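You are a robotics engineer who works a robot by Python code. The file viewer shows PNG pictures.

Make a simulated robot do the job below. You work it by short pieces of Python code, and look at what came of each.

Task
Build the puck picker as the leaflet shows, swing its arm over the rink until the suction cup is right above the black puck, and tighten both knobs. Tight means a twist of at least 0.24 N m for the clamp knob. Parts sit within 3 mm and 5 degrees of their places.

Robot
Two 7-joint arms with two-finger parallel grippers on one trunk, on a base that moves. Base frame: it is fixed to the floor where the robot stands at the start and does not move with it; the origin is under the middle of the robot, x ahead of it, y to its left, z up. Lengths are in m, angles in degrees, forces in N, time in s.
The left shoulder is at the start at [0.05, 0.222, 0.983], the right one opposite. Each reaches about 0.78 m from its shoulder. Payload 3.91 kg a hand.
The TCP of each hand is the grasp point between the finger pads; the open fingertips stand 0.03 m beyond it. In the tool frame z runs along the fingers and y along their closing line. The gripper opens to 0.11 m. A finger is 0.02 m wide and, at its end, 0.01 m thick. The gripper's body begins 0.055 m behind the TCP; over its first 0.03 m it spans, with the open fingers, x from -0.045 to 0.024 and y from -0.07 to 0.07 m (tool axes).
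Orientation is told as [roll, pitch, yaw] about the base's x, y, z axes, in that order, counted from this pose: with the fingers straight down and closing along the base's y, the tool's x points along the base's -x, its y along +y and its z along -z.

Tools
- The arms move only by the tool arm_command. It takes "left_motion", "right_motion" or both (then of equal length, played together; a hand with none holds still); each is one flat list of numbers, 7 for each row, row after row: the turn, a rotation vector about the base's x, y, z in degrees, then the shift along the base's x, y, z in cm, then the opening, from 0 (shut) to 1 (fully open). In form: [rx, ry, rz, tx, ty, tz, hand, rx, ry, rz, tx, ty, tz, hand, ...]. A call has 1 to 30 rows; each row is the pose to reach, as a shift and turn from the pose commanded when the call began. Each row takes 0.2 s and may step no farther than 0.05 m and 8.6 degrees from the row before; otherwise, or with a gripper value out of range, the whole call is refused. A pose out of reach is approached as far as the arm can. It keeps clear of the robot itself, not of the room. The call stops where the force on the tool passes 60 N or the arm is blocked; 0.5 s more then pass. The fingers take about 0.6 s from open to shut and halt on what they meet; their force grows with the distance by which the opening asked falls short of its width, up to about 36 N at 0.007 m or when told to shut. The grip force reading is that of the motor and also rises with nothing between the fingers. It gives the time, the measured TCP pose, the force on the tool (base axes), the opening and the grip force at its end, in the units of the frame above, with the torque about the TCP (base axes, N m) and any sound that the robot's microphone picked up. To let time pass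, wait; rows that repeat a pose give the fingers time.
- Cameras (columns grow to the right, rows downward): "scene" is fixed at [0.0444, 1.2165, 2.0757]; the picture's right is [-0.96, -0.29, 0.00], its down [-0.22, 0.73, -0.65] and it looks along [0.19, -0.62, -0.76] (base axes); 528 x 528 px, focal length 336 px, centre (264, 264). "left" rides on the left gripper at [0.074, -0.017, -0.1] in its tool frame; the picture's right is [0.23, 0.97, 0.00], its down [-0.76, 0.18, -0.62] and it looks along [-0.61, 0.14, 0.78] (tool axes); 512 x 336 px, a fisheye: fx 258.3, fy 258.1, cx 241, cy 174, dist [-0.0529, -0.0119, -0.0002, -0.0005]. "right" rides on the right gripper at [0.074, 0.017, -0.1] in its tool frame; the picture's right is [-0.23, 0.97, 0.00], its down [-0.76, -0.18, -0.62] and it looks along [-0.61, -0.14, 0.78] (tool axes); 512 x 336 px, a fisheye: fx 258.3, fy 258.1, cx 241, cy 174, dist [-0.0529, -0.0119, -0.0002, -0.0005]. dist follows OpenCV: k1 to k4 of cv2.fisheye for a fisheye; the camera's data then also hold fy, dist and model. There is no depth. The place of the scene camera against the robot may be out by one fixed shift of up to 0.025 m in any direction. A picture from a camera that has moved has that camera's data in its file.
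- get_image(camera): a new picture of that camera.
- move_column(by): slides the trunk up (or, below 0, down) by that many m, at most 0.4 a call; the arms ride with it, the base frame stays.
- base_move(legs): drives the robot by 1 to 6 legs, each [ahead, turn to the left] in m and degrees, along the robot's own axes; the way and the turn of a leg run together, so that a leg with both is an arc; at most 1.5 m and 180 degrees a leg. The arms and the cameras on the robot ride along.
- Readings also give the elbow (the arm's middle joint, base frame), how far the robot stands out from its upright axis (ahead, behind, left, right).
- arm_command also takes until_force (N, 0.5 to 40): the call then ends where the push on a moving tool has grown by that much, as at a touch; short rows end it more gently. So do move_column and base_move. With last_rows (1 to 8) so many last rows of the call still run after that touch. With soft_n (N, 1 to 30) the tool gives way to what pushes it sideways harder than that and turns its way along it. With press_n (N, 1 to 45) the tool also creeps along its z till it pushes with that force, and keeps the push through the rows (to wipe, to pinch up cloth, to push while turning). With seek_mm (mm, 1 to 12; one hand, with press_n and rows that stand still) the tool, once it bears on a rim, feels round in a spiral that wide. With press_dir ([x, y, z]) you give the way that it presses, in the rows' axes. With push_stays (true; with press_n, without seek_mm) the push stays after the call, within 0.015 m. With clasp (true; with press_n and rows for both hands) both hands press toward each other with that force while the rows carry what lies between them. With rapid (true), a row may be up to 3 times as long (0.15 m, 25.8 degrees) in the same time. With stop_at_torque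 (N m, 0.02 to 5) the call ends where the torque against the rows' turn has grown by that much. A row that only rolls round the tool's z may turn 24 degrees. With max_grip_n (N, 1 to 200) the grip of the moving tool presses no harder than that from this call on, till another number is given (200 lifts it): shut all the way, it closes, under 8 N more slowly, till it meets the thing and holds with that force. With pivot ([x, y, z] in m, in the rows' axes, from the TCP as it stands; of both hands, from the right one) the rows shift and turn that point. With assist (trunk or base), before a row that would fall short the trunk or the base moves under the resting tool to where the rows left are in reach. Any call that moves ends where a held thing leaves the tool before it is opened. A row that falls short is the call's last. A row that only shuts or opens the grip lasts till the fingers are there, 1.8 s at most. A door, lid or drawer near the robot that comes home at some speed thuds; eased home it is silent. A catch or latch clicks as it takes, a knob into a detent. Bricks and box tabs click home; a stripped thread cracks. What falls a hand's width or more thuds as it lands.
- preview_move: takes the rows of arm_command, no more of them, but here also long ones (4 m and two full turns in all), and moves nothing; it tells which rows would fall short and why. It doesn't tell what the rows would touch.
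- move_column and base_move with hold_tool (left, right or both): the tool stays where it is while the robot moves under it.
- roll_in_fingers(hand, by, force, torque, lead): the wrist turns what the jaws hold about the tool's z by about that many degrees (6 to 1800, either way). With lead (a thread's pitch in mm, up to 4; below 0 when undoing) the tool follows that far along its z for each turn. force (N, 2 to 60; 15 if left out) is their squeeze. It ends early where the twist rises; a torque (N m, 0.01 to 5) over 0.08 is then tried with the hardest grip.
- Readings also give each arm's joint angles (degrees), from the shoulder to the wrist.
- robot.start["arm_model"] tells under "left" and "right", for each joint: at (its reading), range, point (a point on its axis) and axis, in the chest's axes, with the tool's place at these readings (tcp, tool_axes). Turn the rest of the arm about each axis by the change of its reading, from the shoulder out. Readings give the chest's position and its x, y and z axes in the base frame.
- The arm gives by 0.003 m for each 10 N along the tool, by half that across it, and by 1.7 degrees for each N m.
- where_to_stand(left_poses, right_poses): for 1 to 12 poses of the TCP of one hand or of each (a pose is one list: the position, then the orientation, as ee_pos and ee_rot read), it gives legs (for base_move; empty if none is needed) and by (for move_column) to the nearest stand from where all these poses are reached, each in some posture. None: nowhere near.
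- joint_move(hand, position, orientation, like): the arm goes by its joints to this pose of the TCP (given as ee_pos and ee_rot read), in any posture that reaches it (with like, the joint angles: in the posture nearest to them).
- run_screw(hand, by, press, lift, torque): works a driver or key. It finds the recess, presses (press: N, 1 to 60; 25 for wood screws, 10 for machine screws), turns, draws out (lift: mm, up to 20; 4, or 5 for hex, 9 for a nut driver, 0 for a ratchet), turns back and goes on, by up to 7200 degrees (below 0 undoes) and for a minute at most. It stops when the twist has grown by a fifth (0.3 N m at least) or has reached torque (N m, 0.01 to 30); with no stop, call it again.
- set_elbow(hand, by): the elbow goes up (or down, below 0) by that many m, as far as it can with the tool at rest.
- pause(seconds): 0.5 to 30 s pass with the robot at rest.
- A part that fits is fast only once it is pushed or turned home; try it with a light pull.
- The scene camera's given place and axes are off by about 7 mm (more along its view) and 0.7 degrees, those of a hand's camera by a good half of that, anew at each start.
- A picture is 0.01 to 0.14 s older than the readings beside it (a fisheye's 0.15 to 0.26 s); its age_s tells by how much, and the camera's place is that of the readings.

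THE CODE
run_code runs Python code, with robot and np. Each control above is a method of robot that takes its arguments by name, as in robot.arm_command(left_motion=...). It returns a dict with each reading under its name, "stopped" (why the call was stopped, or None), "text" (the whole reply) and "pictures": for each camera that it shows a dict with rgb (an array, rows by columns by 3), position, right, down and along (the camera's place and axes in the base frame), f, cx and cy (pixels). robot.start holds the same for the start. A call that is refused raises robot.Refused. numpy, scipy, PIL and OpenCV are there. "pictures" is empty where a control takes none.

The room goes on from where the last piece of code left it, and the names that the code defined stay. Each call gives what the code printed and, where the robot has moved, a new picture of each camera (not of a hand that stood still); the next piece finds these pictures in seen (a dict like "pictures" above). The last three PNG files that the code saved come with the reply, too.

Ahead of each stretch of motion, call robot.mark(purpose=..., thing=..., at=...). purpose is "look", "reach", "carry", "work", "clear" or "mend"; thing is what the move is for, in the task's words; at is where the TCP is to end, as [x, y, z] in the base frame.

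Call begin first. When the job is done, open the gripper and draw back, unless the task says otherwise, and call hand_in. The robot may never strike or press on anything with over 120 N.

Request:
begin()

```text
The code runs in /workdir/runs/start0.
time_s: 0.0
left_ee_pos: [0.4036, 0.0095, 1.074]
left_ee_rot: [0.1, 0.0, 0.0]
left_force: [-0.7, -0.1, 0.8]
left_moment: [0.01, 0.01, -0.01]
left_finger_gap: 0.1099
left_finger_force: 0.2
left_joint angles: [119.6, 8.6, -75.9, 71.2, -65.8, 115.2, -108.1]
left_elbow: [0.3068, 0.2474, 1.1337]
right_ee_pos: [0.3154, -0.3119, 1.0026]
right_ee_rot: [-0.1, 0.0, -0.1]
right_force: [-0.9, 0.9, -0.8]
right_moment: [0.0, -0.01, 0.01]
right_finger_gap: 0.1102
right_finger_force: 0.1
right_joint angles: [-0.8, 125.4, 24.9, 114.6, 131.8, -93.4, 34.2]
right_elbow: [0.0712, -0.4596, 1.1609]
trunk travel left (down, up): [-0.225, 0.257]
robot x, y, heading: [0.0037, 0.0016, 0.0]
stands out: [0.448, 0.293, 0.315, 0.535]
chest position: [0.0, -0.0007, 0.9825]
chest axes: [[1.0, 0.0, 0.0], [0.0, 1.0, 0.0], [0.0, 0.0, 1.0]]
at 0 s; pictures: scene, right, left
```

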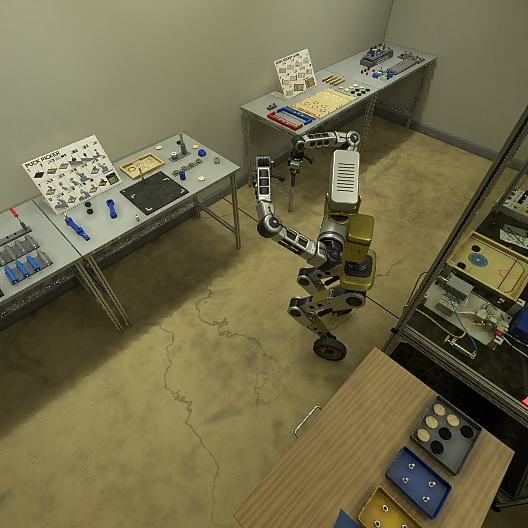

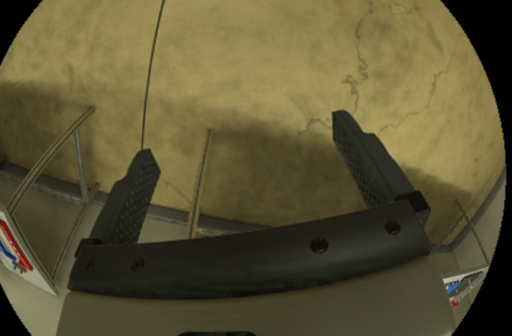

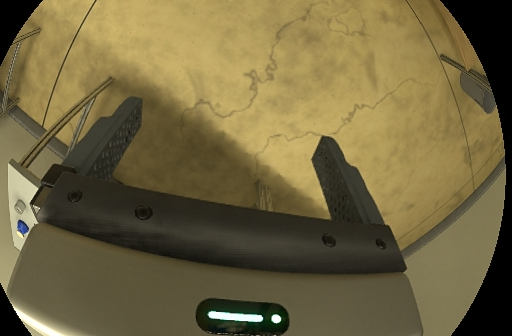

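```python
import numpy as np, cv2, json
from PIL import Image
print(robot.start.keys())
for k,v in robot.start.items():
    if k not in('pictures',): print(k, v)
for k,p in robot.start['pictures'].items():
    print(k,{a:b for a,b in p.items() if a!='rgb'})
im=robot.start['pictures']['scene']['rgb']
Image.fromarray(im[110:290,0:260]).resize((1300,900),Image.LANCZOS).save('a.png')
```

```text
dict_keys(['stopped', 'text', 'time_s', 'left_ee_pos', 'left_ee_rot', 'left_force', 'left_moment', 'left_finger_gap', 'left_finger_force', 'left_joint angles', 'left_elbow', 'right_ee_pos', 'right_ee_rot', 'right_force', 'right_moment', 'right_finger_gap', 'right_finger_force', 'right_joint angles', 'right_elbow', 'trunk travel left (down, up)', 'robot x, y, heading', 'stands out', 'chest position', 'chest axes', 'pictures', 'arm_model'])
stopped None
text time_s: 0.0
left_ee_pos: [0.4036, 0.0095, 1.074]
left_ee_rot: [0.1, 0.0, 0.0]
left_force: [-0.7, -0.1, 0.8]
left_moment: [0.01, 0.01, -0.01]
left_finger_gap: 0.1099
left_finger_force: 0.2
left_joint angles: [119.6, 8.6, -75.9, 71.2, -65.8, 115.2, -108.1]
left_elbow: [0.3068, 0.2474, 1.1337]
right_ee_pos: [0.3154, -0.3119, 1.0026]
right_ee_rot: [-0.1, 0.0, -0.1]
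right_force: [-0.9, 0.9, -0.8]
right_moment: [0.0, -0.01, 0.01]
right_finger_gap: 0.1102
right_finger_force: 0.1
right_joint angles: [-0.8, 125.4, 24.9, 114.6, 131.8, -93.4, 34.2]
right_elbow: [0.0712, -0.4596, 1.1609]
trunk travel left (down, up): [-0.225, 0.257]
robot x, y, heading: [0.0037, 0.0016, 0.0]
stands out: [0.448, 0.293, 0.315, 0.535]
chest position: [0.0, -0.0007, 0.9825]
chest axes: [[1.0, 0.0, 0.0], [0.0, 1.0, 0.0], [0.0, 0.0, 1.0]]
time_s 0.0
left_ee_pos [0.4036, 0.0095, 1.074]
left_ee_rot [0.1, 0.0, 0.0]
left_force [-0.7, -0.1, 0.8]
left_moment [0.01, 0.01, -0.01]
left_finger_gap 0.1099
left_finger_force 0.2
left_joint angles [119.6, 8.6, -75.9, 71.2, -65.8, 115.2, -108.1]
left_elbow [0.3068, 0.2474, 1.1337]
right_ee_pos [0.3154, -0.3119, 1.0026]
right_ee_rot [-0.1, 0.0, -0.1]
right_force [-0.9, 0.9, -0.8]
right_moment [0.0, -0.01, 0.01]
right_finger_gap 0.1102
right_finger_force 0.1
right_joint angles [-0.8, 125.4, 24.9, 114.6, 131.8, -93.4, 34.2]
right_elbow [0.0712, -0.4596, 1.1609]
trunk travel left (down, up) [-0.225, 0.257]
robot x, y, heading [0.0037, 0.0016, 0.0]
stands out [0.448, 0.293, 0.315, 0.535]
chest position [0.0, -0.0007, 0.9825]
chest axes [[1.0, 0.0, 0.0], [0.0, 1.0, 0.0], [0.0, 0.0, 1.0]]
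arm_model {'left': {'at': [119.57, 8.57, -75.89, 71.24, -65.8, 115.16, -108.13], 'range': [[-66.0, 170.0], [-23.0, 147.0], [-147.0, 147.0], [2.0, 144.0], [-164.0, 164.0], [-115.0, 115.0], [-172.0, 172.0]], 'point': [[0.05, 0.1578, 0.0], [0.05, 0.2222, 0.0], [0.1268, 0.2355, 0.0436], [0.3061, 0.2474, 0.1509], [0.3483, 0.1771, 0.1975], [0.4034, 0.0087, 0.2808], [0.4034, 0.0087, 0.2258]], 'axis': [[0.0, -1.0, 0.0], [-0.4935, 0.0, 0.8697], [-0.86, -0.149, -0.488], [0.5102, -0.2411, -0.8255], [-0.2816, 0.8602, -0.4253], [0.9504, 0.3111, 0.0], [0.0, 0.0001, 1.0]], 'slides': [False, False, False, False, False, False, False], 'tcp': [0.4034, 0.0086, 0.0908], 'tool_axes': [[-1.0, 0.0001, 0.0], [0.0001, 1.0, -0.0001], [0.0, -0.0001, -1.0]]}, 'right': {'at': [-0.78, 125.43, 24.93, 114.61, 131.77, -93.42, 34.23], 'range': [[-66.0, 170.0], [-23.0, 147.0], [-147.0, 147.0], [2.0, 144.0], [-164.0, 164.0], [-115.0, 115.0], [-172.0, 172.0]], 'point': [[0.05, -0.1578, 0.0], [0.05, -0.2222, 0.0], [0.0507, -0.295, 0.0518], [0.0706, -0.4598, 0.1791], [0.1544, -0.4209, 0.1979], [0.316, -0.3109, 0.2096], [0.316, -0.3109, 0.1546]], 'axis': [[0.0, -1.0, 0.0], [-0.9999, 0.0, 0.0136], [0.0079, -0.8148, 0.5797], [-0.4114, 0.5257, 0.7445], [0.8254, 0.5614, 0.0597], [0.5624, -0.8268, 0.0], [0.0001, 0.0, -1.0]], 'slides': [False, False, False, False, False, False, False], 'tcp': [0.316, -0.3109, 0.0196], 'tool_axes': [[-1.0, 0.0001, -0.0001], [0.0001, 1.0, 0.0], [0.0001, 0.0, -1.0]]}}
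scene {'position': array([0.0444, 1.2165, 2.0757]), 'right': array([-0.956 , -0.2933,  0.    ]), 'down': array([-0.2235,  0.7285, -0.6476]), 'along': array([ 0.1899, -0.6191, -0.762 ]), 'f': 335.8, 'cx': 264.0, 'cy': 264.0, 'age_s': 0.084}
right {'position': array([ 0.2433, -0.2927,  1.1023]), 'right': array([2.268e-01, 9.739e-01, 4.000e-04]), 'down': array([ 0.7613, -0.1776,  0.6237]), 'along': array([ 0.6075, -0.1411, -0.7816]), 'f': 258.3, 'cx': 241.0, 'cy': 174.0, 'fy': 258.1, 'dist': array([-0.0529, -0.0119, -0.0002, -0.0005]), 'model': 'fisheye', 'age_s': 0.209}
left {'position': array([ 0.3305, -0.0081,  1.1727]), 'right': array([-0.2265,  0.9741, -0.0011]), 'down': array([0.7617, 0.1778, 0.6231]), 'along': array([ 0.6071,  0.1403, -0.7822]), 'f': 258.3, 'cx': 241.0, 'cy': 174.0, 'fy': 258.1, 'dist': array([-0.0529, -0.0119, -0.0002, -0.0005]), 'model': 'fisheye', 'age_s': 0.228}
at 0 s; pictures: a.png
```

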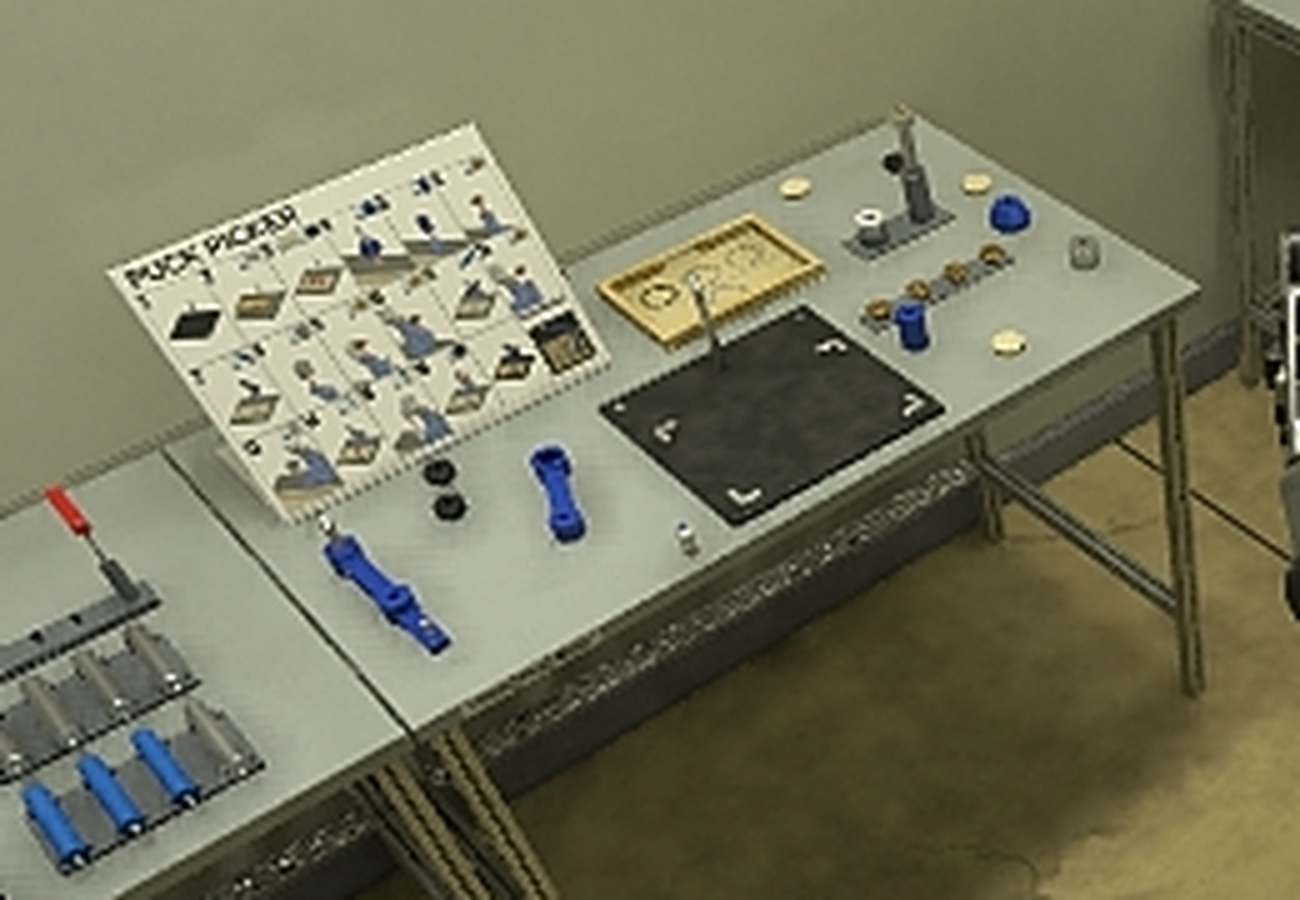

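```python
from scipy.spatial.transform import Rotation as Rot
np.set_printoptions(precision=4,suppress=True,linewidth=160)
def ray(p,u,v):
    if p.get('model')=='fisheye':
        K=np.array([[p['f'],0,p['cx']],[0,p['fy'],p['cy']],[0,0,1.]])
        x=(u-p['cx'])/p['f']; y=(v-p['cy'])/p['fy']; td=np.hypot(x,y); th=td
        k=p['dist']
        for i in range(20):
            f=th*(1+k[0]*th**2+k[1]*th**4+k[2]*th**6+k[3]*th**8)-td
            df=1+3*k[0]*th**2+5*k[1]*th**4+7*k[2]*th**6+9*k[3]*th**8
            th-=f/df
        s=np.sin(th)/max(td,1e-9)
        d=np.array([x*s,y*s,np.cos(th)])
    else:
        d=np.array([(u-p['cx'])/p['f'],(v-p['cy'])/p['f'],1.])
    w=d[0]*np.array(p['right'])+d[1]*np.array(p['down'])+d[2]*np.array(p['along'])
    return w/np.linalg.norm(w)
def onz(p,u,v,z):
    d=ray(p,u,v); o=np.array(p['position']); return o+d*(z-o[2])/d[2]
def proj(p,P):
    P=np.atleast_2d(np.array(P,float))-np.array(p['position'])
    x=P@np.array(p['right']); y=P@np.array(p['down']); z=P@np.array(p['along'])
    if p.get('model')=='fisheye':
        r=np.hypot(x,y); th=np.arctan2(r,z); k=p['dist']
        td=th*(1+k[0]*th**2+k[1]*th**4+k[2]*th**6+k[3]*th**8)
        s=td/np.maximum(r,1e-12)
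        o=np.stack([p['cx']+p['f']*x*s,p['cy']+p['fy']*y*s],1)
        o[th>1.45]=-1e4
    else:
        o=np.stack([p['cx']+p['f']*x/z,p['cy']+p['f']*y/z],1)
    return o
def tri(obs):
    A=np.zeros((3,3));b=np.zeros(3)
    for p,u,v in obs:
        d=ray(p,u,v);M=np.eye(3)-np.outer(d,d);A+=M;b+=M@np.array(p['position'])
    X=np.linalg.solve(A,b)
    return X,[np.round(proj(p,X)[0]-[u,v],1).tolist() for p,u,v in obs]
S=robot.start['pictures']['scene']
foot=onz(S,1193/5,110+695/5,0);print(foot)
for z in (0.7,0.75,0.8,0.85):
    print(z,[onz(S,u/5,110+v/5,z) for u,v in [(1198,287),(915,112),(410,735),(165,450),(1168,320)]])
```

```text
[ 0.8151 -0.5658  0.    ]
0.7 [array([ 0.8178, -0.7128,  0.7   ]), array([ 1.4198, -1.0407,  0.7   ]), array([1.3543, 0.3429, 0.7   ]), array([1.9621, 0.0183, 0.7   ]), array([ 0.8308, -0.6253,  0.7   ])]
0.75 [array([ 0.7897, -0.6426,  0.75  ]), array([ 1.3698, -0.9587,  0.75  ]), array([1.3067, 0.3746, 0.75  ]), array([1.8924, 0.0619, 0.75  ]), array([ 0.8022, -0.5584,  0.75  ])]
0.8 [array([ 0.7616, -0.5725,  0.8   ]), array([ 1.3198, -0.8766,  0.8   ]), array([1.2591, 0.4064, 0.8   ]), array([1.8227, 0.1054, 0.8   ]), array([ 0.7736, -0.4914,  0.8   ])]
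0.85 [array([ 0.7335, -0.5024,  0.85  ]), array([ 1.2698, -0.7946,  0.85  ]), array([1.2115, 0.4381, 0.85  ]), array([1.753 , 0.1489, 0.85  ]), array([ 0.745 , -0.4245,  0.85  ])]
at 0 s; pictures: none, as the robot has not moved
```

```python
def avg_image(cam,n=6):
    ims=[];p=None
    for i in range(n):
        r=robot.get_image(camera=cam); p=r['pictures'][cam]; ims.append(p['rgb'].astype(float))
    q=dict(p); q['rgb']=np.clip(np.mean(ims,0),0,255).astype(np.uint8); return q
S=avg_image('scene',6)
def rectify(p,O,ex,ey,xr,yr,ppm):
    # picture columns along ex, rows along ey
    xs=np.arange(xr[0],xr[1],1/ppm); ys=np.arange(yr[0],yr[1],1/ppm)
    X,Y=np.meshgrid(xs,ys)
    P=np.array(O)[None]+X.reshape(-1,1)*np.array(ex)[None]+Y.reshape(-1,1)*np.array(ey)[None]
    uv=proj(p,P).astype(np.float32)
    return cv2.remap(p['rgb'],uv[:,0].reshape(X.shape),uv[:,1].reshape(X.shape),cv2.INTER_CUBIC)
hd=np.radians(-27)
F=np.array([np.cos(hd),np.sin(hd),0]); L=np.array([-np.sin(hd),np.cos(hd),0])
img=rectify(S,[0,0,0.75],-L,-F,(-1.1,0.35),(-1.8,-0.85),900)
Image.fromarray(img).save('a.png')
for P in ([0.7897,-0.6426,0],[1.3067,0.3746,0],[1.3698,-0.9587,0]): print(np.dot(P,F),np.dot(P,L))
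print(S['rgb'].shape)
Image.fromarray(S['rgb'][130:220,15:130]).resize((1150,900),Image.BICUBIC).save('b.png')
```

```text
0.9953621472841868 -0.21404449479912513
0.9942133839545061 0.9270004299706283
1.6557414289335297 -0.23233176819615722
(528, 528, 3)
at 0 s; pictures: a.png, b.png
```

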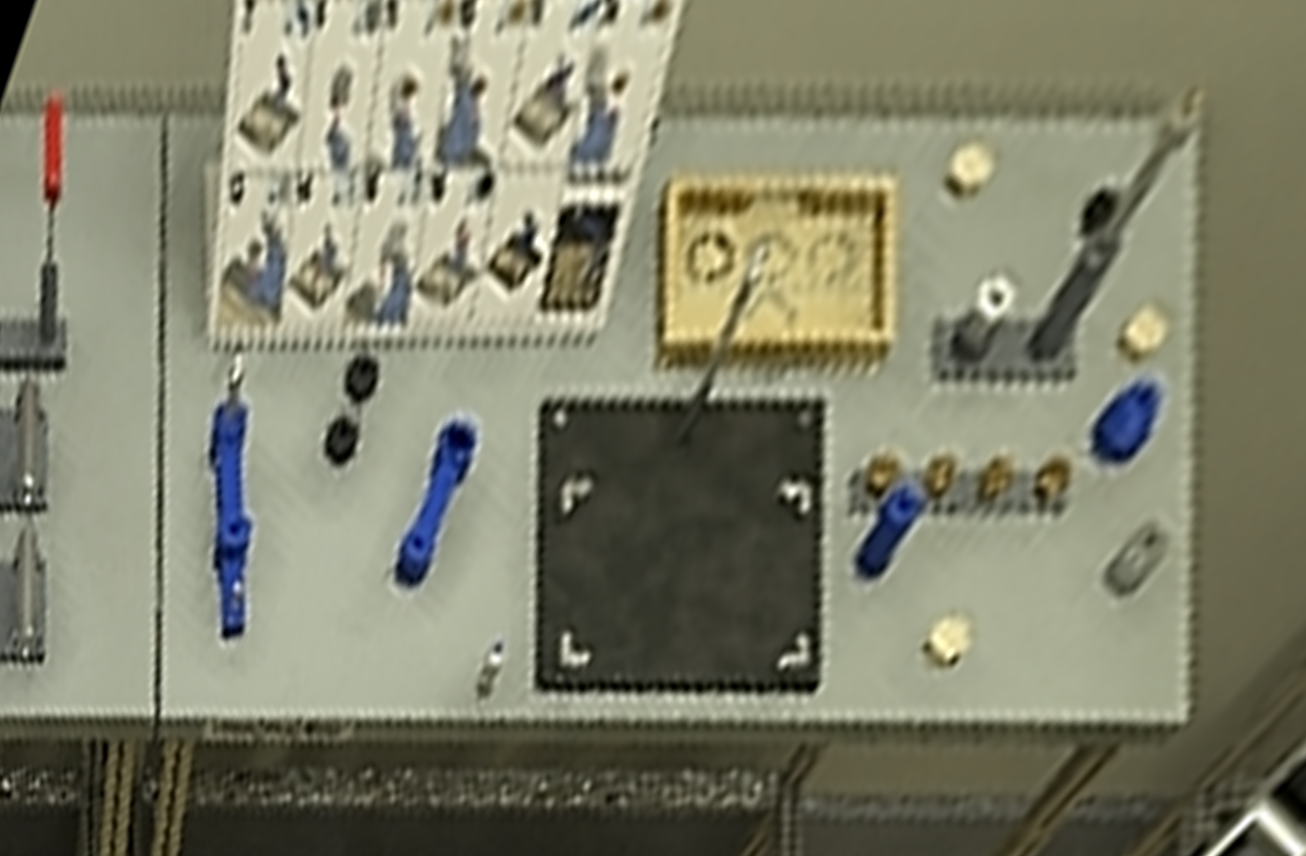

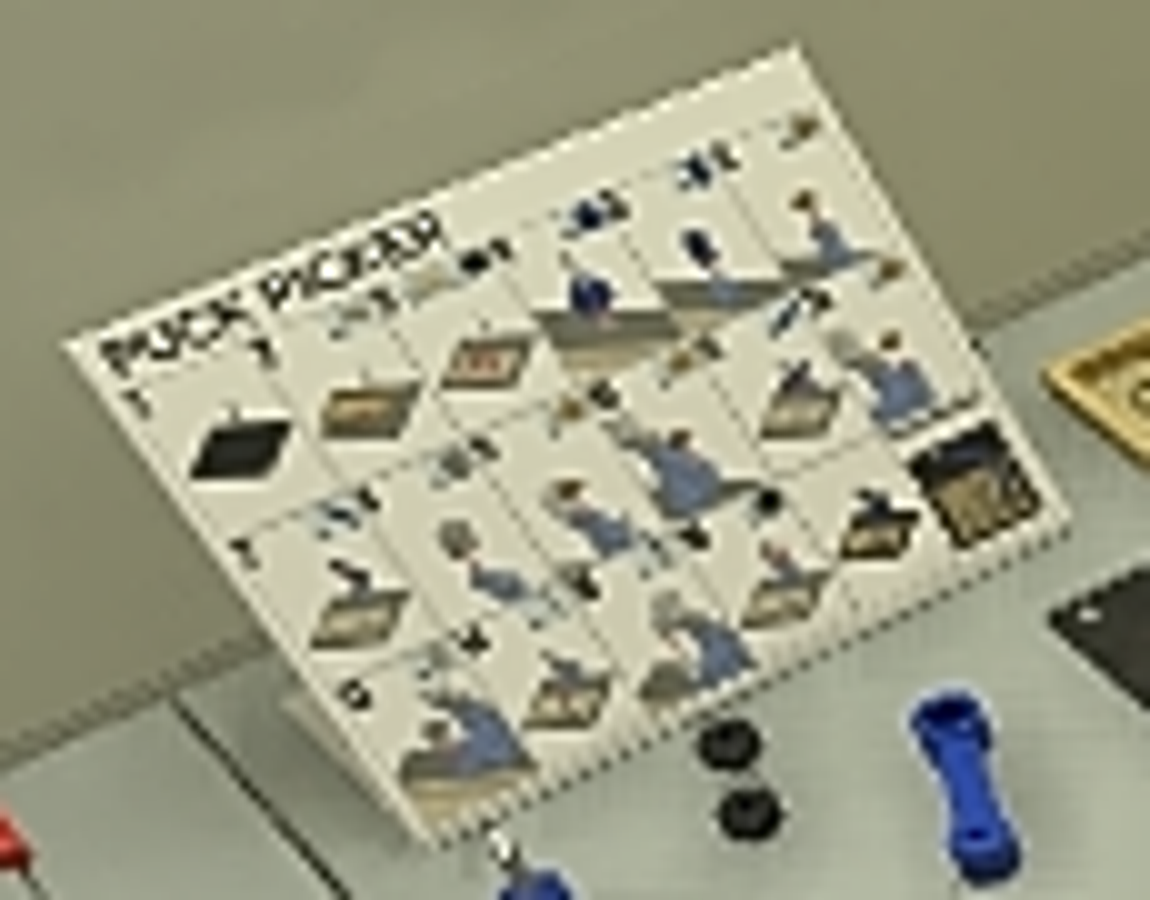

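```python
def W(f,l,z): return f*F+l*L+np.array([0,0,z])
def T(P): P=np.array(P); return np.array([P@F,P@L,P[2]])
def t2pose(f,l,z,r=0,p=0,y=0): return list(map(float,W(f,l,z)))+[r,p,y-27]
def wts(lp,rp):
    kw={}
    if lp: kw['left_poses']=lp
    if rp: kw['right_poses']=rp
    try:
        r=robot.where_to_stand(**kw); print(r['text'])
    except Exception as e: print('ERR',e)
wts([t2pose(1.2,0.84,0.78),t2pose(1.3,0.35,0.95)],[t2pose(1.3,0.35,0.95),t2pose(1.41,-0.06,0.9)])
wts(None,[t2pose(1.5,0.24,0.78),t2pose(1.2,0.34,0.78)])
wts(None,[t2pose(1.61,0.03,0.77),t2pose(1.2,0.34,0.78)])
Image.fromarray(S['rgb'][120:380,230:420]).resize((760,1040),Image.LANCZOS).save('a.png')
```

```text
legs: None
by: None
legs: [[0.9, 0.0], [0.0, 15.0]]
by: -0.1
legs: None
by: None
at 0 s; pictures: scene, a.png
```

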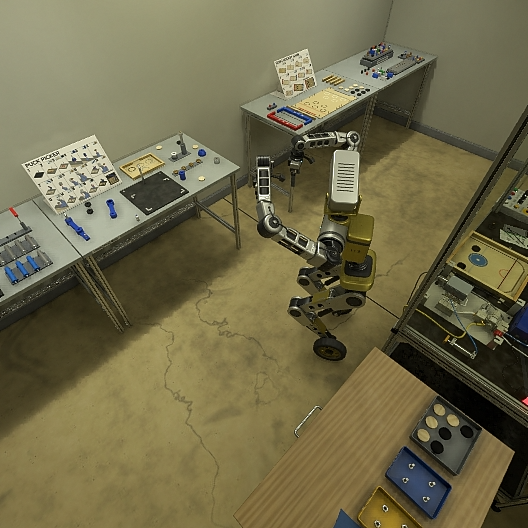

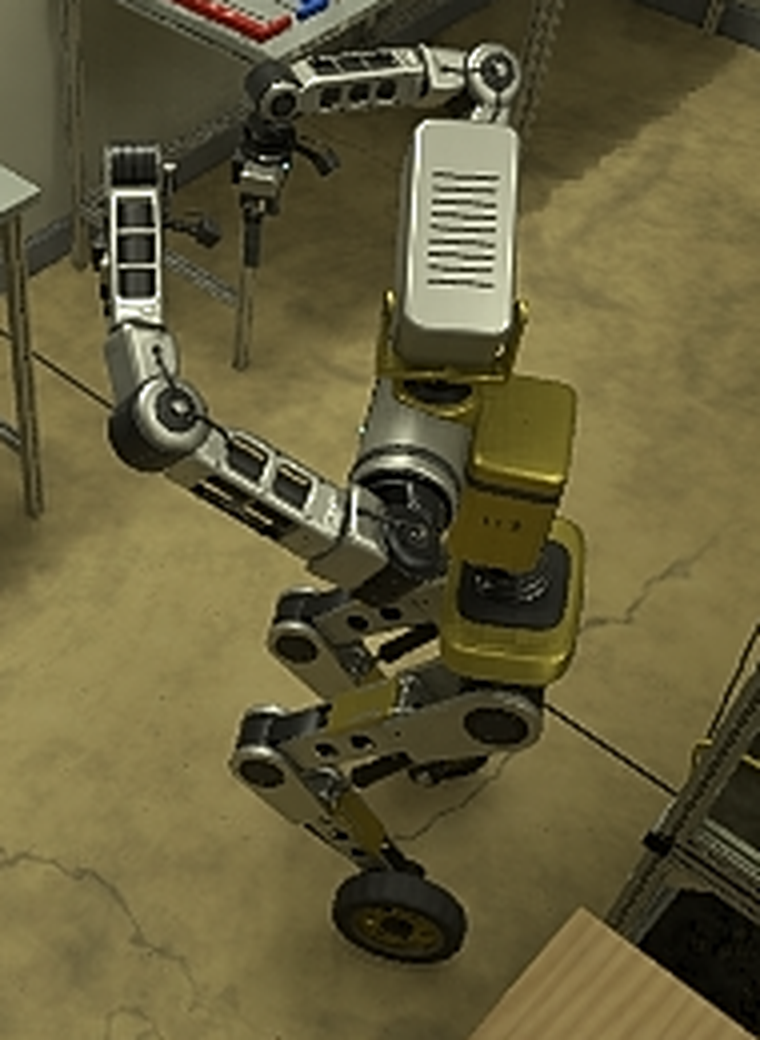

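```python
from scipy.optimize import least_squares
AM=robot.start['arm_model']
def fk(hand,q):
    m=AM[hand]; R=np.eye(3); t=np.zeros(3); pts=[]
    for i in range(7):
        a=np.array(m['axis'][i]); a=a/np.linalg.norm(a); p=np.array(m['point'][i])
        pts.append(R@p+t)
        Ri=Rot.from_rotvec(a*np.radians(q[i]-m['at'][i])).as_matrix()
        t=t+R@(p-Ri@p); R=R@Ri
    return R@np.array(m['tcp'])+t, R@np.array(m['tool_axes']).T, pts
R0=np.diag([-1.,1,-1])
def rpy2R(rpy): return Rot.from_euler('xyz',rpy,degrees=True).as_matrix()@R0
def R2rpy(R): return Rot.from_matrix(R@R0).as_euler('xyz',degrees=True)
def ik(hand,P,R,q0=None,n=6):
    m=AM[hand]; lo,hi=np.array(m['range']).T; best=None
    rng=np.random.default_rng(0)
    for k in range(n):
        s=np.array(q0 if (q0 is not None and k==0) else (m['at'] if k<=1 else rng.uniform(lo,hi)),float)
        s=np.clip(s,lo+1,hi-1)
        def f(q):
            p,r,_=fk(hand,q); return np.r_[(p-P)*1000,Rot.from_matrix(r@R.T).as_rotvec()*200]
        o=least_squares(f,s,bounds=(lo+.5,hi-.5),max_nfev=60)
        e=np.linalg.norm(o.fun)
        if best is None or e<best[0]: best=(e,o.x)
        if e<0.5: break
    return best
for h in('left','right'):
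    p,r,pts=fk(h,AM[h]['at']); print(np.linalg.norm(pts[3]-pts[1]),np.linalg.norm(pts[5]-pts[3]))
    q=list(AM[h]['at']); q[3]=2; p,r,pts=fk(h,q); print('max',np.linalg.norm(pts[5]-pts[1]))
for px in [(297,314),(301,281),(329,351)]:
    for y in (0.22,0.15,-0.1,-0.15):
        d=ray(S,*px);o=S['position'];print(px,o+d*(y-o[1])/d[1])
def endpose(legs):
    x=y=h=0
    for s,a in legs:
        a=np.radians(a)
        c=s if abs(a)<1e-9 else 2*s/a*np.sin(a/2)
        x+=c*np.cos(h+a/2); y+=c*np.sin(h+a/2); h+=a
    return np.array([x,y,np.degrees(h)])
tg=W(0.80,0.36,0)
o=least_squares(lambda v:endpose([(v[0],v[1]),(v[0],-27-v[1])])[:2]-tg[:2],[0.45,10]); print(o.x,tg)
```

```text
0.29831704611034215 0.2886502901436269
max 0.5862153135616665
0.29825313074635107 0.28865657796073174
max 0.5861515933603016
(297, 314) [0.1602 0.22   0.49  ]
(297, 314) [0.1683 0.15   0.3786]
(297, 314) [ 0.1973 -0.1    -0.0192]
(297, 314) [ 0.2032 -0.15   -0.0988]
(301, 281) [0.1632 0.22   0.7869]
(301, 281) [0.1715 0.15   0.6964]
(301, 281) [ 0.2013 -0.1     0.3731]
(301, 281) [ 0.2073 -0.15    0.3084]
(329, 351) [-0.0641  0.22    0.1737]
(329, 351) [-0.0718  0.15    0.0401]
(329, 351) [-0.099  -0.1    -0.4371]
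(329, 351) [-0.1044 -0.15   -0.5325]
[0.4453 7.8559] [ 0.8762 -0.0424  0.    ]
at 0 s; pictures: none, as the robot has not moved
```

```python
def show(r,keys=None):
    print(r['text'])
def upd(r):
    global ST
    ST=r; return r
robot.mark(purpose='reach',thing='puck picker table',at=list(map(float,W(0.80+0.40,0.36+0.01,1.074))))
r=upd(robot.base_move(legs=[[0.4453,7.86],[0.4453,-34.86]])); show(r)
```

```text
time_s: 5.2
left_ee_pos: [1.2354, -0.223, 1.0737]
left_ee_rot: [0.0, 0.0, -27.4]
left_force: [0.3, 1.3, -0.3]
left_moment: [0.0, -0.01, -0.02]
left_finger_gap: 0.1099
left_finger_force: 0.0
left_joint angles: [119.6, 8.6, -75.9, 71.3, -65.8, 115.1, -108.1]
left_elbow: [1.2614, 0.034, 1.136]
right_ee_pos: [1.0129, -0.4651, 1.0026]
right_ee_rot: [0.0, 0.0, -27.4]
right_force: [0.4, 0.5, 0.0]
right_moment: [-0.01, -0.01, 0.01]
right_finger_gap: 0.1102
right_finger_force: 0.0
right_joint angles: [-0.8, 125.5, 25.0, 114.6, 131.8, -93.4, 34.3]
right_elbow: [0.7223, -0.4831, 1.1606]
trunk travel left (down, up): [-0.225, 0.257]
robot x, y, heading: [0.8801, -0.0427, -27.6]
stands out: [0.448, 0.293, 0.315, 0.535]
chest position: [0.8743, -0.0457, 0.9818]
chest axes: [[0.8878, -0.4602, -0.0001], [0.4602, 0.8878, 0.0001], [0.0, -0.0001, 1.0]]
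at 5 s; pictures: scene, right, left
```

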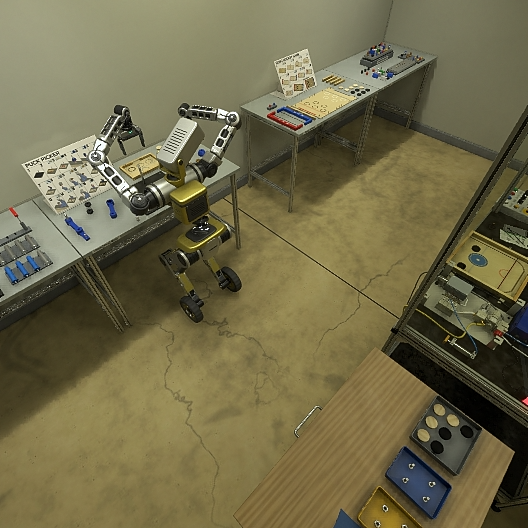

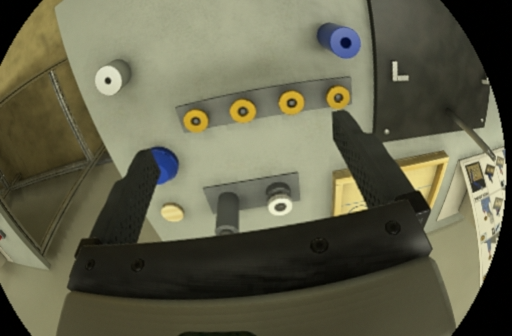

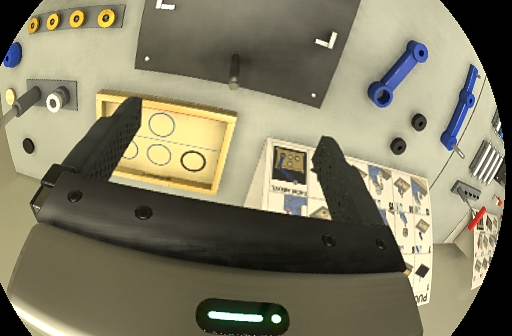

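```python
PIC={}
def grab(name,cam,n=4):
    PIC[name]=avg_image(cam,n); return PIC[name]
def view(p,fn,scale=3,box=None,flip=True):
    im=Image.fromarray(p['rgb'])
    if box: im=im.crop(box)
    im=im.resize((int(im.width*scale),int(im.height*scale)),Image.BICUBIC)
    if flip: im=im.rotate(180)
    im.save(fn)
grab('L0','left');grab('R0','right')
view(PIC['L0'],'a.png',3,(0,0,512,240),False);view(PIC['R0'],'b.png',3,(0,0,512,260),False)
bl=onz(S,58.3,214.7,0.755);br=onz(S,122.2,183.3,0.755);print(T(bl),T(br))
for px,b in (((21.5,164.5),bl),((94.5,134.2),br)):
    d=ray(S,*px);o=S['position'];s=((b-o)@L)/(d@L);print(T(o+s*d))
print(T(ST['left_ee_pos']),T(ST['right_ee_pos']),T(ST['chest position']))
```

```text
[1.4048 0.8667 0.755 ] [1.4063 0.4433 0.755 ]
[1.6169 0.8667 0.9977]
[1.5498 0.4433 1.0389]
[1.202  0.3622 1.0737] [1.1137 0.0454 1.0026] [0.7998 0.3562 0.9818]
at 5 s; pictures: a.png, b.png
```

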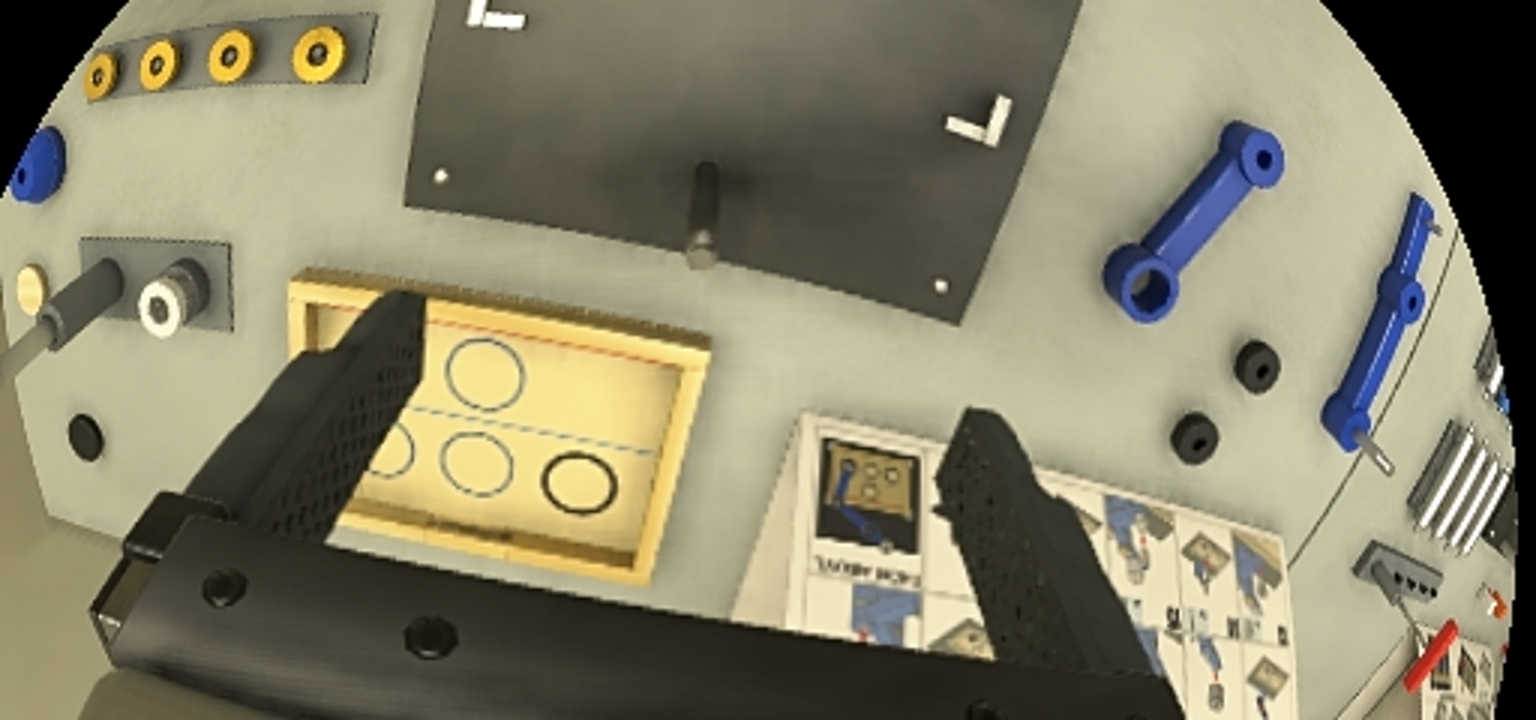

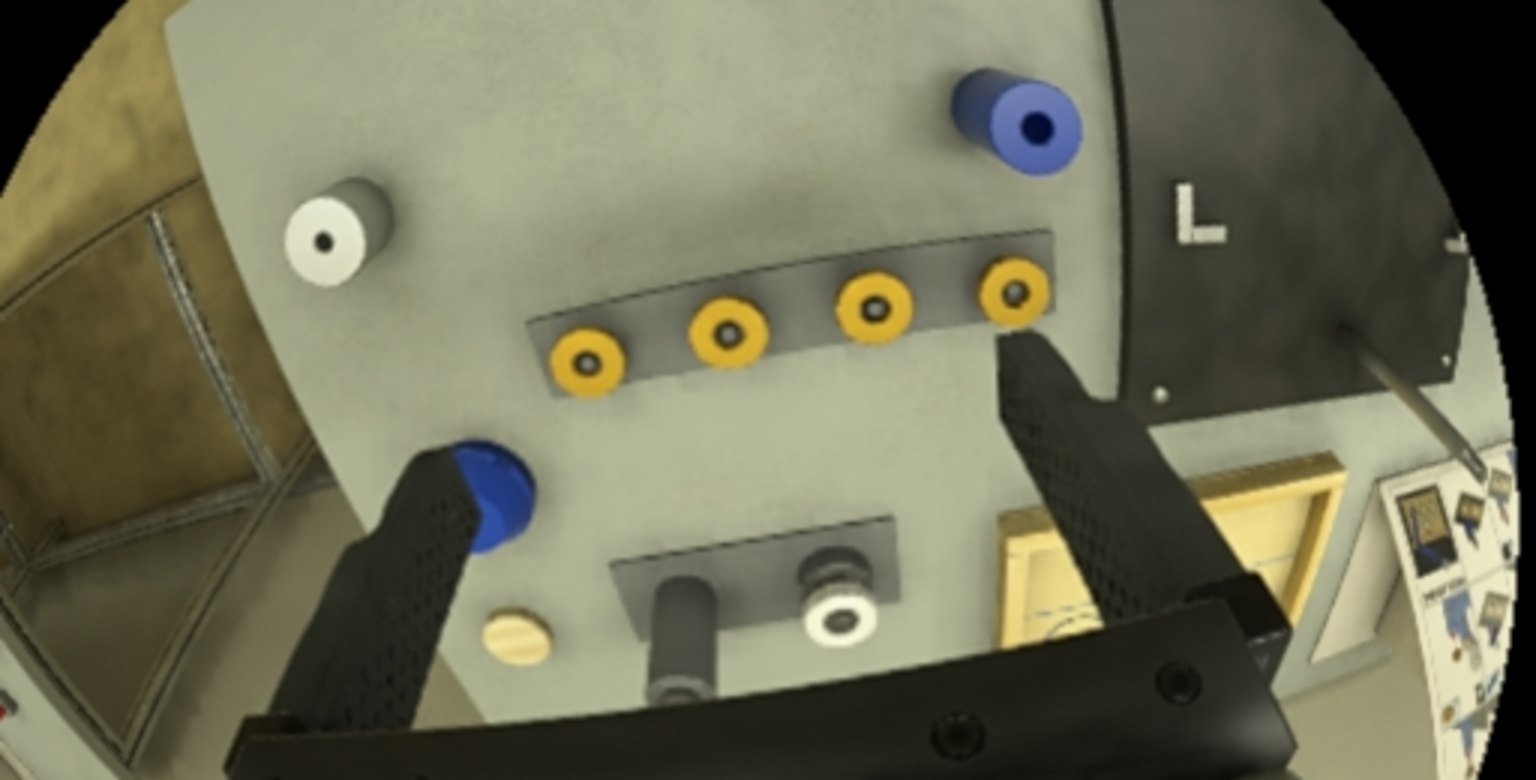

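```python
from scipy.spatial.transform import Slerp
RT=np.stack([F,L,[0,0,1.]],1)   # table axes -> base axes
def Rt(roll=0,pitch=0,yaw=0): return RT@Rot.from_euler('xyz',[roll,pitch,yaw],degrees=True).as_matrix()@R0
def cur(h): return np.array(ST[h+'_ee_pos'],float), rpy2R(ST[h+'_ee_rot'])
GRIP={'left':1.0,'right':1.0}
def mkrows(h,wps,step=0.04,astep=7.5,n=None,ease=True,blend=True):
    """wps: list of (table pos or None, R or None, opening or None)"""
    p0,r0=cur(h); Ps=[p0];Rs=[r0];Gs=[GRIP[h]]
    for w in wps:
        Ps.append(RT@np.array(w[0],float) if w[0] is not None else Ps[-1]); Rs.append(w[1] if w[1] is not None else Rs[-1]); Gs.append(w[2] if (len(w)>2 and w[2] is not None) else Gs[-1])
    c=[0]
    for i in range(1,len(Ps)):
        a=np.degrees(Rot.from_matrix(Rs[i]@Rs[i-1].T).magnitude())
        c.append(c[-1]+max(np.linalg.norm(Ps[i]-Ps[i-1])/step,a/astep,abs(Gs[i]-Gs[i-1])/0.4,1e-3))
    c=np.array(c); tot=c[-1]
    if n is None: n=int(np.ceil(tot+(1.5 if ease and tot>1.5 else 0)))
    n=max(n,1)
    w=np.ones(n)
    if ease and n>=4 and n-tot>=1.2: w[0]=0.55;w[-1]=0.4;w[-2]=0.8
    s=np.cumsum(w)/w.sum()*tot; s[-1]=tot; s=np.minimum(s,tot)
    sl=Slerp(c,Rot.from_matrix(np.array(Rs))); Ps=np.array(Ps); rows=[]
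    for t in s:
        p=np.array([np.interp(t,c,Ps[:,k]) for k in range(3)])
        rv=(sl(t)*Rot.from_matrix(r0).inv()).as_rotvec(degrees=True)
        rows.append(list(rv)+list((p-p0)*100)+[float(np.clip(np.interp(t,c,Gs),0,1))])
    return rows
def flat(rows): return [round(float(x),4) for r in rows for x in r]
def brief(r,hs=('left','right')):
    if r.get('stopped'): print('STOPPED:',r['stopped'])
    for h in hs:
        p=np.array(r[h+'_ee_pos']); R=RT.T@rpy2R(r[h+'_ee_rot'])
        print(h,'T',T(p),'rpy',np.round(R2rpy(R),1),'F',np.round(RT.T@np.array(r[h+'_force']),1),'M',np.round(RT.T@np.array(r[h+'_moment']),2),'gap',r[h+'_finger_gap'],'gf',r[h+'_finger_force'],'q',r[h+'_joint angles'])
    std=('time_s','left_','right_','trunk travel','robot x','stands out','chest')
    for l in r['text'].split('\n'):
        if not l.startswith(std): print('  >',l)
def go(h,wps,hold=0,step=0.04,astep=7.5,n=None,ease=True,prev=False,**kw):
    rows=mkrows(h,wps,step,astep,n,ease); rows+= [rows[-1]]*hold
    if prev:
        r=robot.preview_move(**{h+'_motion':flat(rows)}); print(len(rows),r['text']); return r
    r=upd(robot.arm_command(**{h+'_motion':flat(rows)},**kw)); GRIP[h]=rows[-1][6]; brief(r,(h,)); return r
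def mark(purpose,thing,t): robot.mark(purpose=purpose,thing=thing,at=[round(float(x),4) for x in RT@np.array(t,float)])
CAMT={'left':np.array([0.074,-0.017,-0.1]),'right':np.array([0.074,0.017,-0.1])}
def camof(h,t,R):
    p=dict(PIC['L0' if h=='left' else 'R0']); s=1 if h=='left' else -1
    p['position']=RT@np.array(t)+R@CAMT[h]
    p['right']=R@np.array([0.2265*s,0.974,0]); p['down']=R@np.array([-0.7615,0.1777*s,-0.6234]); p['along']=R@np.array([-0.6073,0.1407*s,0.7819]); return p
LC=[W(1.405,0.867,0.755),W(1.405,0.443,0.755),W(1.583,0.443,1.018),W(1.583,0.867,1.018)]
for t,pi in (((1.36,0.66,0.99),-45),((1.35,0.66,1.0),-50),((1.33,0.66,0.98),-55)):
    print(proj(camof('left',t,Rt(0,pi,0)),LC))
go('left',[((1.34,0.66,1.0),Rt(0,-52,0),1)],prev=True)
```

```text
[[414.6812  30.3401]
 [ 95.7861 -40.1015]
 [ 69.8575 179.2078]
 [344.3839 227.1925]]
[[416.9083  20.0547]
 [ 99.8941 -50.5376]
 [ 76.6243 160.1019]
 [343.7338 207.9177]]
[[418.8423  27.4241]
 [ 94.3995 -44.5364]
 [ 82.8774 159.5938]
 [337.3354 205.2425]]
10 every row is in reach
at 5 s; pictures: scene
```

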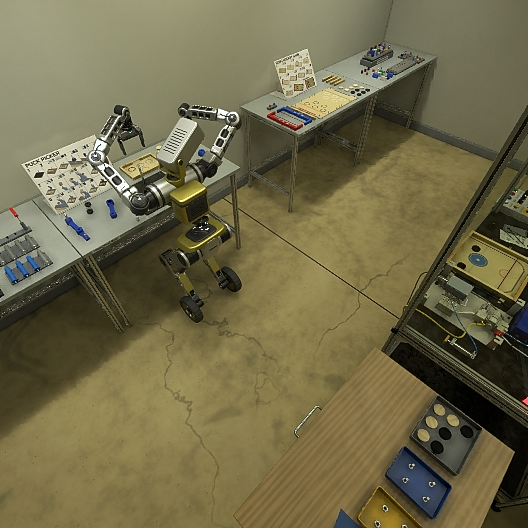

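```python
Rv=Rt(0,-38,0)@Rot.from_euler('z',-10,degrees=True).as_matrix()
for a in(-12,12):
    Rv=Rt(0,-38,0)@Rot.from_euler('z',a,degrees=True).as_matrix()
    print(a,proj(camof('left',(1.37,0.66,0.99),Rv),LC))
```

```text
-12 [[408.19    71.0584]
 [122.0425 -57.8168]
 [ 38.5425 165.1688]
 [311.5407 257.4716]]
12 [[400.3195   6.2728]
 [ 78.3919   2.5791]
 [ 91.5442 221.6234]
 [379.4252 226.3672]]
at 5 s; pictures: none, as the robot has not moved
```

```python
Rv=Rt(0,-37,0)@Rot.from_euler('z',12,degrees=True).as_matrix()
mark('look','leaflet',(1.37,0.66,0.99))
go('left',[((1.37,0.66,0.99),Rv,1)])
p=grab('L1','left',6)
view(p,'a.png',3.5,(50,0,430,240))
```

```text
left T [1.3698 0.661  0.9897] rpy [  9.2 -35.9 -15.2] F [-0.5  0.3 -0.8] M [-0.03 -0.    0.03] gap 0.1099 gf 0.1 q [116.5, 54.9, -97.2, 90.2, -96.6, 74.6, -155.3]
  > left joints allow a turn about the tool's z of: [10.0, -330.0]
at 8 s; pictures: scene, left, a.png
```

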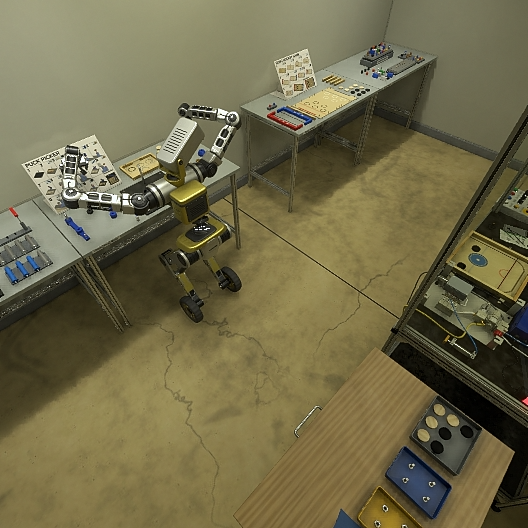

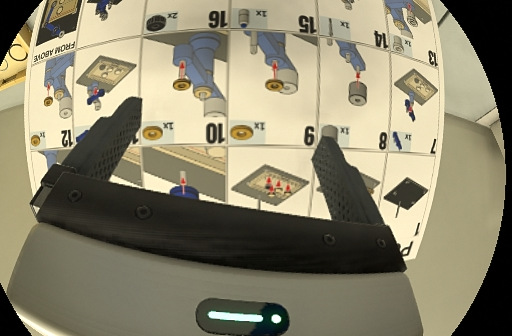

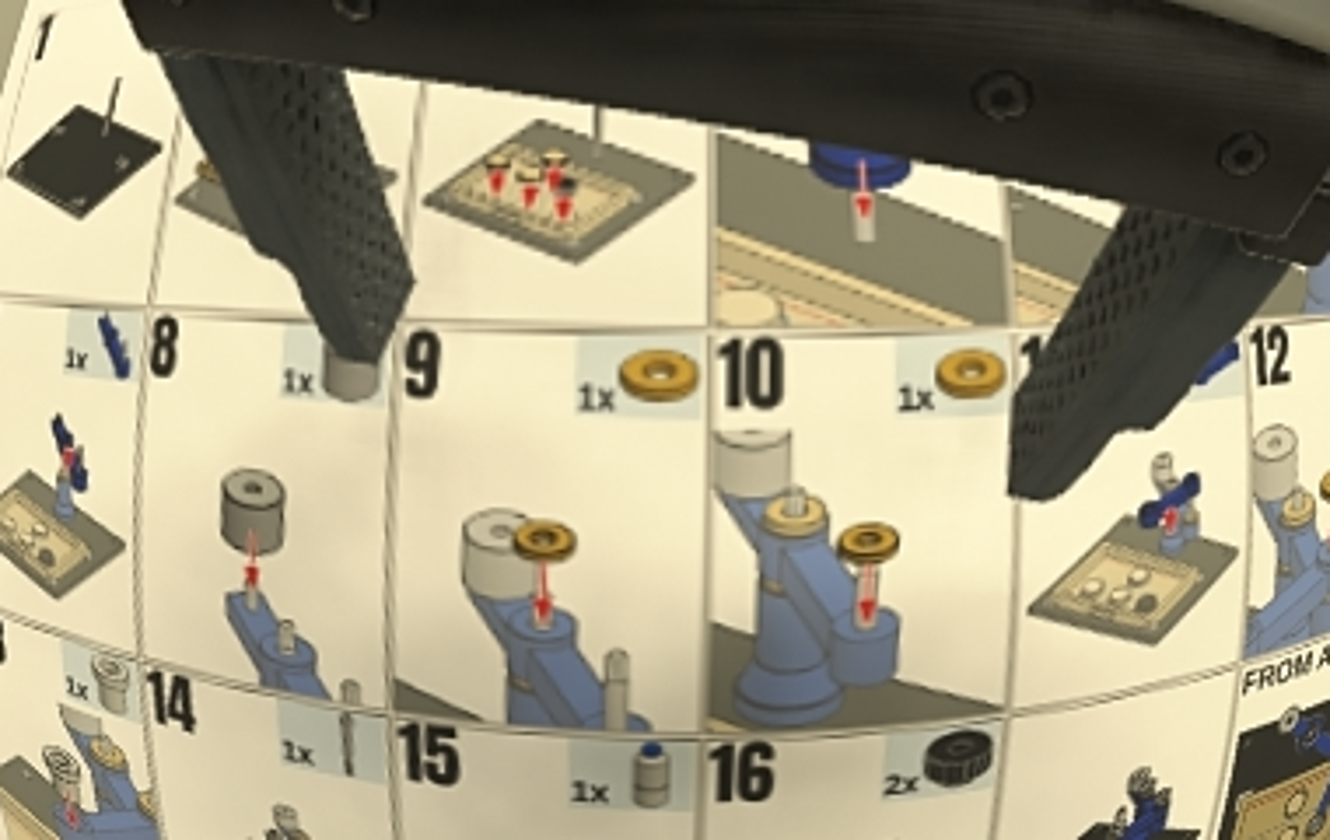

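```python
L0,R0p,L1=PIC['L0'],PIC['R0'],PIC['L1']
def c3(x): return x/3-0.33
for nm,a,b in [('screwR',(441,176),(1160,395)),('screwL',(941,287),(1446,359)),('w1',(318,53),(1015,291)),('w2',(231,56),(875,309)),('w3',(158,65),(729,334)),('w4',(99,76),(588,363)),('bush',(158,310),(840,620)),('puck',(32,290),(517,637)),('postbase',(707,168),(1345,333)),('posttop',(702,255),(1478,470)),('leafBR',(802,412),(1380,482)),('rinkNL',(711,350),(1346,472))]:
    X,e=tri([(L0,c3(a[0]),c3(a[1])),(R0p,c3(b[0]),c3(b[1]))]); print(nm,T(X),e,proj(S,X))
X,e=tri([(S,21.5,164.5),(L0,430,304)]);print('TL',T(X),e)
X,e=tri([(S,21.5,164.5),(L1,416,259)]);print('TL',T(X),e)
X,e=tri([(L0,430,304),(L1,416,259)]);print('TL',T(X),e)
X,e=tri([(S,58.3,214.7),(L0,427,177)]);print('BL',T(X),e)
X,e=tri([(S,122.2,183.3),(L0,267,137)]);print('BR',T(X),e)
```

```text
screwR [1.2294 0.2293 0.8198] [[-1.1, 1.7], [0.4, -2.0]] [[163.3908 171.9768]]
screwL [1.2344 0.4794 0.8222] [[-0.7, 0.9], [0.2, -0.8]] [[128.3224 188.6564]]
w1 [1.1653 0.1541 0.8229] [[-0.9, 1.5], [0.3, -2.0]] [[178.9182 170.6876]]
w2 [1.1634 0.0951 0.8218] [[-1.1, 1.6], [0.4, -2.4]] [[186.5129 167.1518]]
w3 [1.1618 0.0363 0.8219] [[-1.0, 1.5], [0.4, -2.5]] [[193.8479 163.5399]]
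w4 [ 1.1601 -0.0223  0.8219] [[-0.9, 1.5], [0.4, -2.5]] [[200.9896 160.0407]]
bush [1.307  0.0564 0.8453] [[-0.9, 1.4], [0.4, -2.0]] [[177.3378 153.1121]]
puck [ 1.3125 -0.1212  0.8143] [[-0.7, 1.1], [0.4, -1.7]] [[198.3999 146.8195]]
postbase [1.2055 0.3548 0.8248] [[-1.3, 1.8], [0.4, -1.8]] [[148.5141 181.3839]]
posttop [1.2078 0.3567 0.9446] [[-1.6, 2.3], [0.4, -1.8]] [[142.7136 164.4211]]
leafBR [1.3244 0.4323 0.8184] [[-1.0, 1.4], [0.3, -1.3]] [[127.4482 179.6289]]
rinkNL [1.2956 0.3759 0.8297] [[-1.6, 2.3], [0.5, -2.2]] [[137.3173 176.1637]]
TL [1.4976 0.88   1.0574] [[0.1, 0.1], [-0.0, 0.2]]
TL [1.5009 0.8778 1.0598] [[0.0, -0.7], [1.6, -2.5]]
TL [1.4854 0.8621 1.0604] [[-0.2, -0.0], [0.3, 0.2]]
BL [1.3418 0.8714 0.7896] [[1.3, 0.9], [0.7, 3.0]]
BR [1.351  0.4515 0.7826] [[2.1, 0.6], [3.7, 5.8]]
at 8 s; pictures: none, as the robot has not moved
```

```python
LO=np.array([1.324,0.865,0.815]); LU=np.array([0.56,0,0.828]); LN=np.array([-0.828,0,0.56])
def leafview(p,fn,u=(0,0.435),v=(0,0.30),ppm=3000):
    img=rectify(p,RT@LO,-L,-(RT@LU),u,(-v[1],-v[0]),ppm); Image.fromarray(img).save(fn); return img
t0=np.array([1.37,0.66,0.99])+0.008*LN
Rv=Rt(0,-37,0)@Rot.from_euler('z',8,degrees=True).as_matrix()
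tA=t0+0.095*LU+[0,0.085,0]
go('left',[(tA,Rv,1)],prev=True)
mark('look','leaflet',tA)
go('left',[(tA,Rv,1)])
p=grab('L2','left',6)
leafview(p,'a.png',(-0.01,0.30),(0.09,0.31),4400);
```

```text
5 left hand would fall short: row 4, 5 (row 4: joint 7 at its end (1 is at the shoulder); short by 0.011 m and 0.0 degrees; another posture of the arm reaches the last pose; with assist the robot looks for a place from which the rows are in reach)
left T [1.4067 0.7291 1.0585] rpy [  6.6 -36.5 -11. ] F [ 0.2 -0.6 -0.2] M [-0.    0.04  0.  ] gap 0.1099 gf 0.1 q [119.1, 48.3, -93.4, 63.6, -90.7, 79.3, -173.0]
  > left hand out of reach, approached as far as the arm can: row 4 (row 4: joint 7 at its end (1 is at the shoulder); short by 0.011 m and 0.0 degrees)
  > left joints allow a turn about the tool's z of: [0.0, -340.0]
at 9 s; pictures: scene, left, a.png
```

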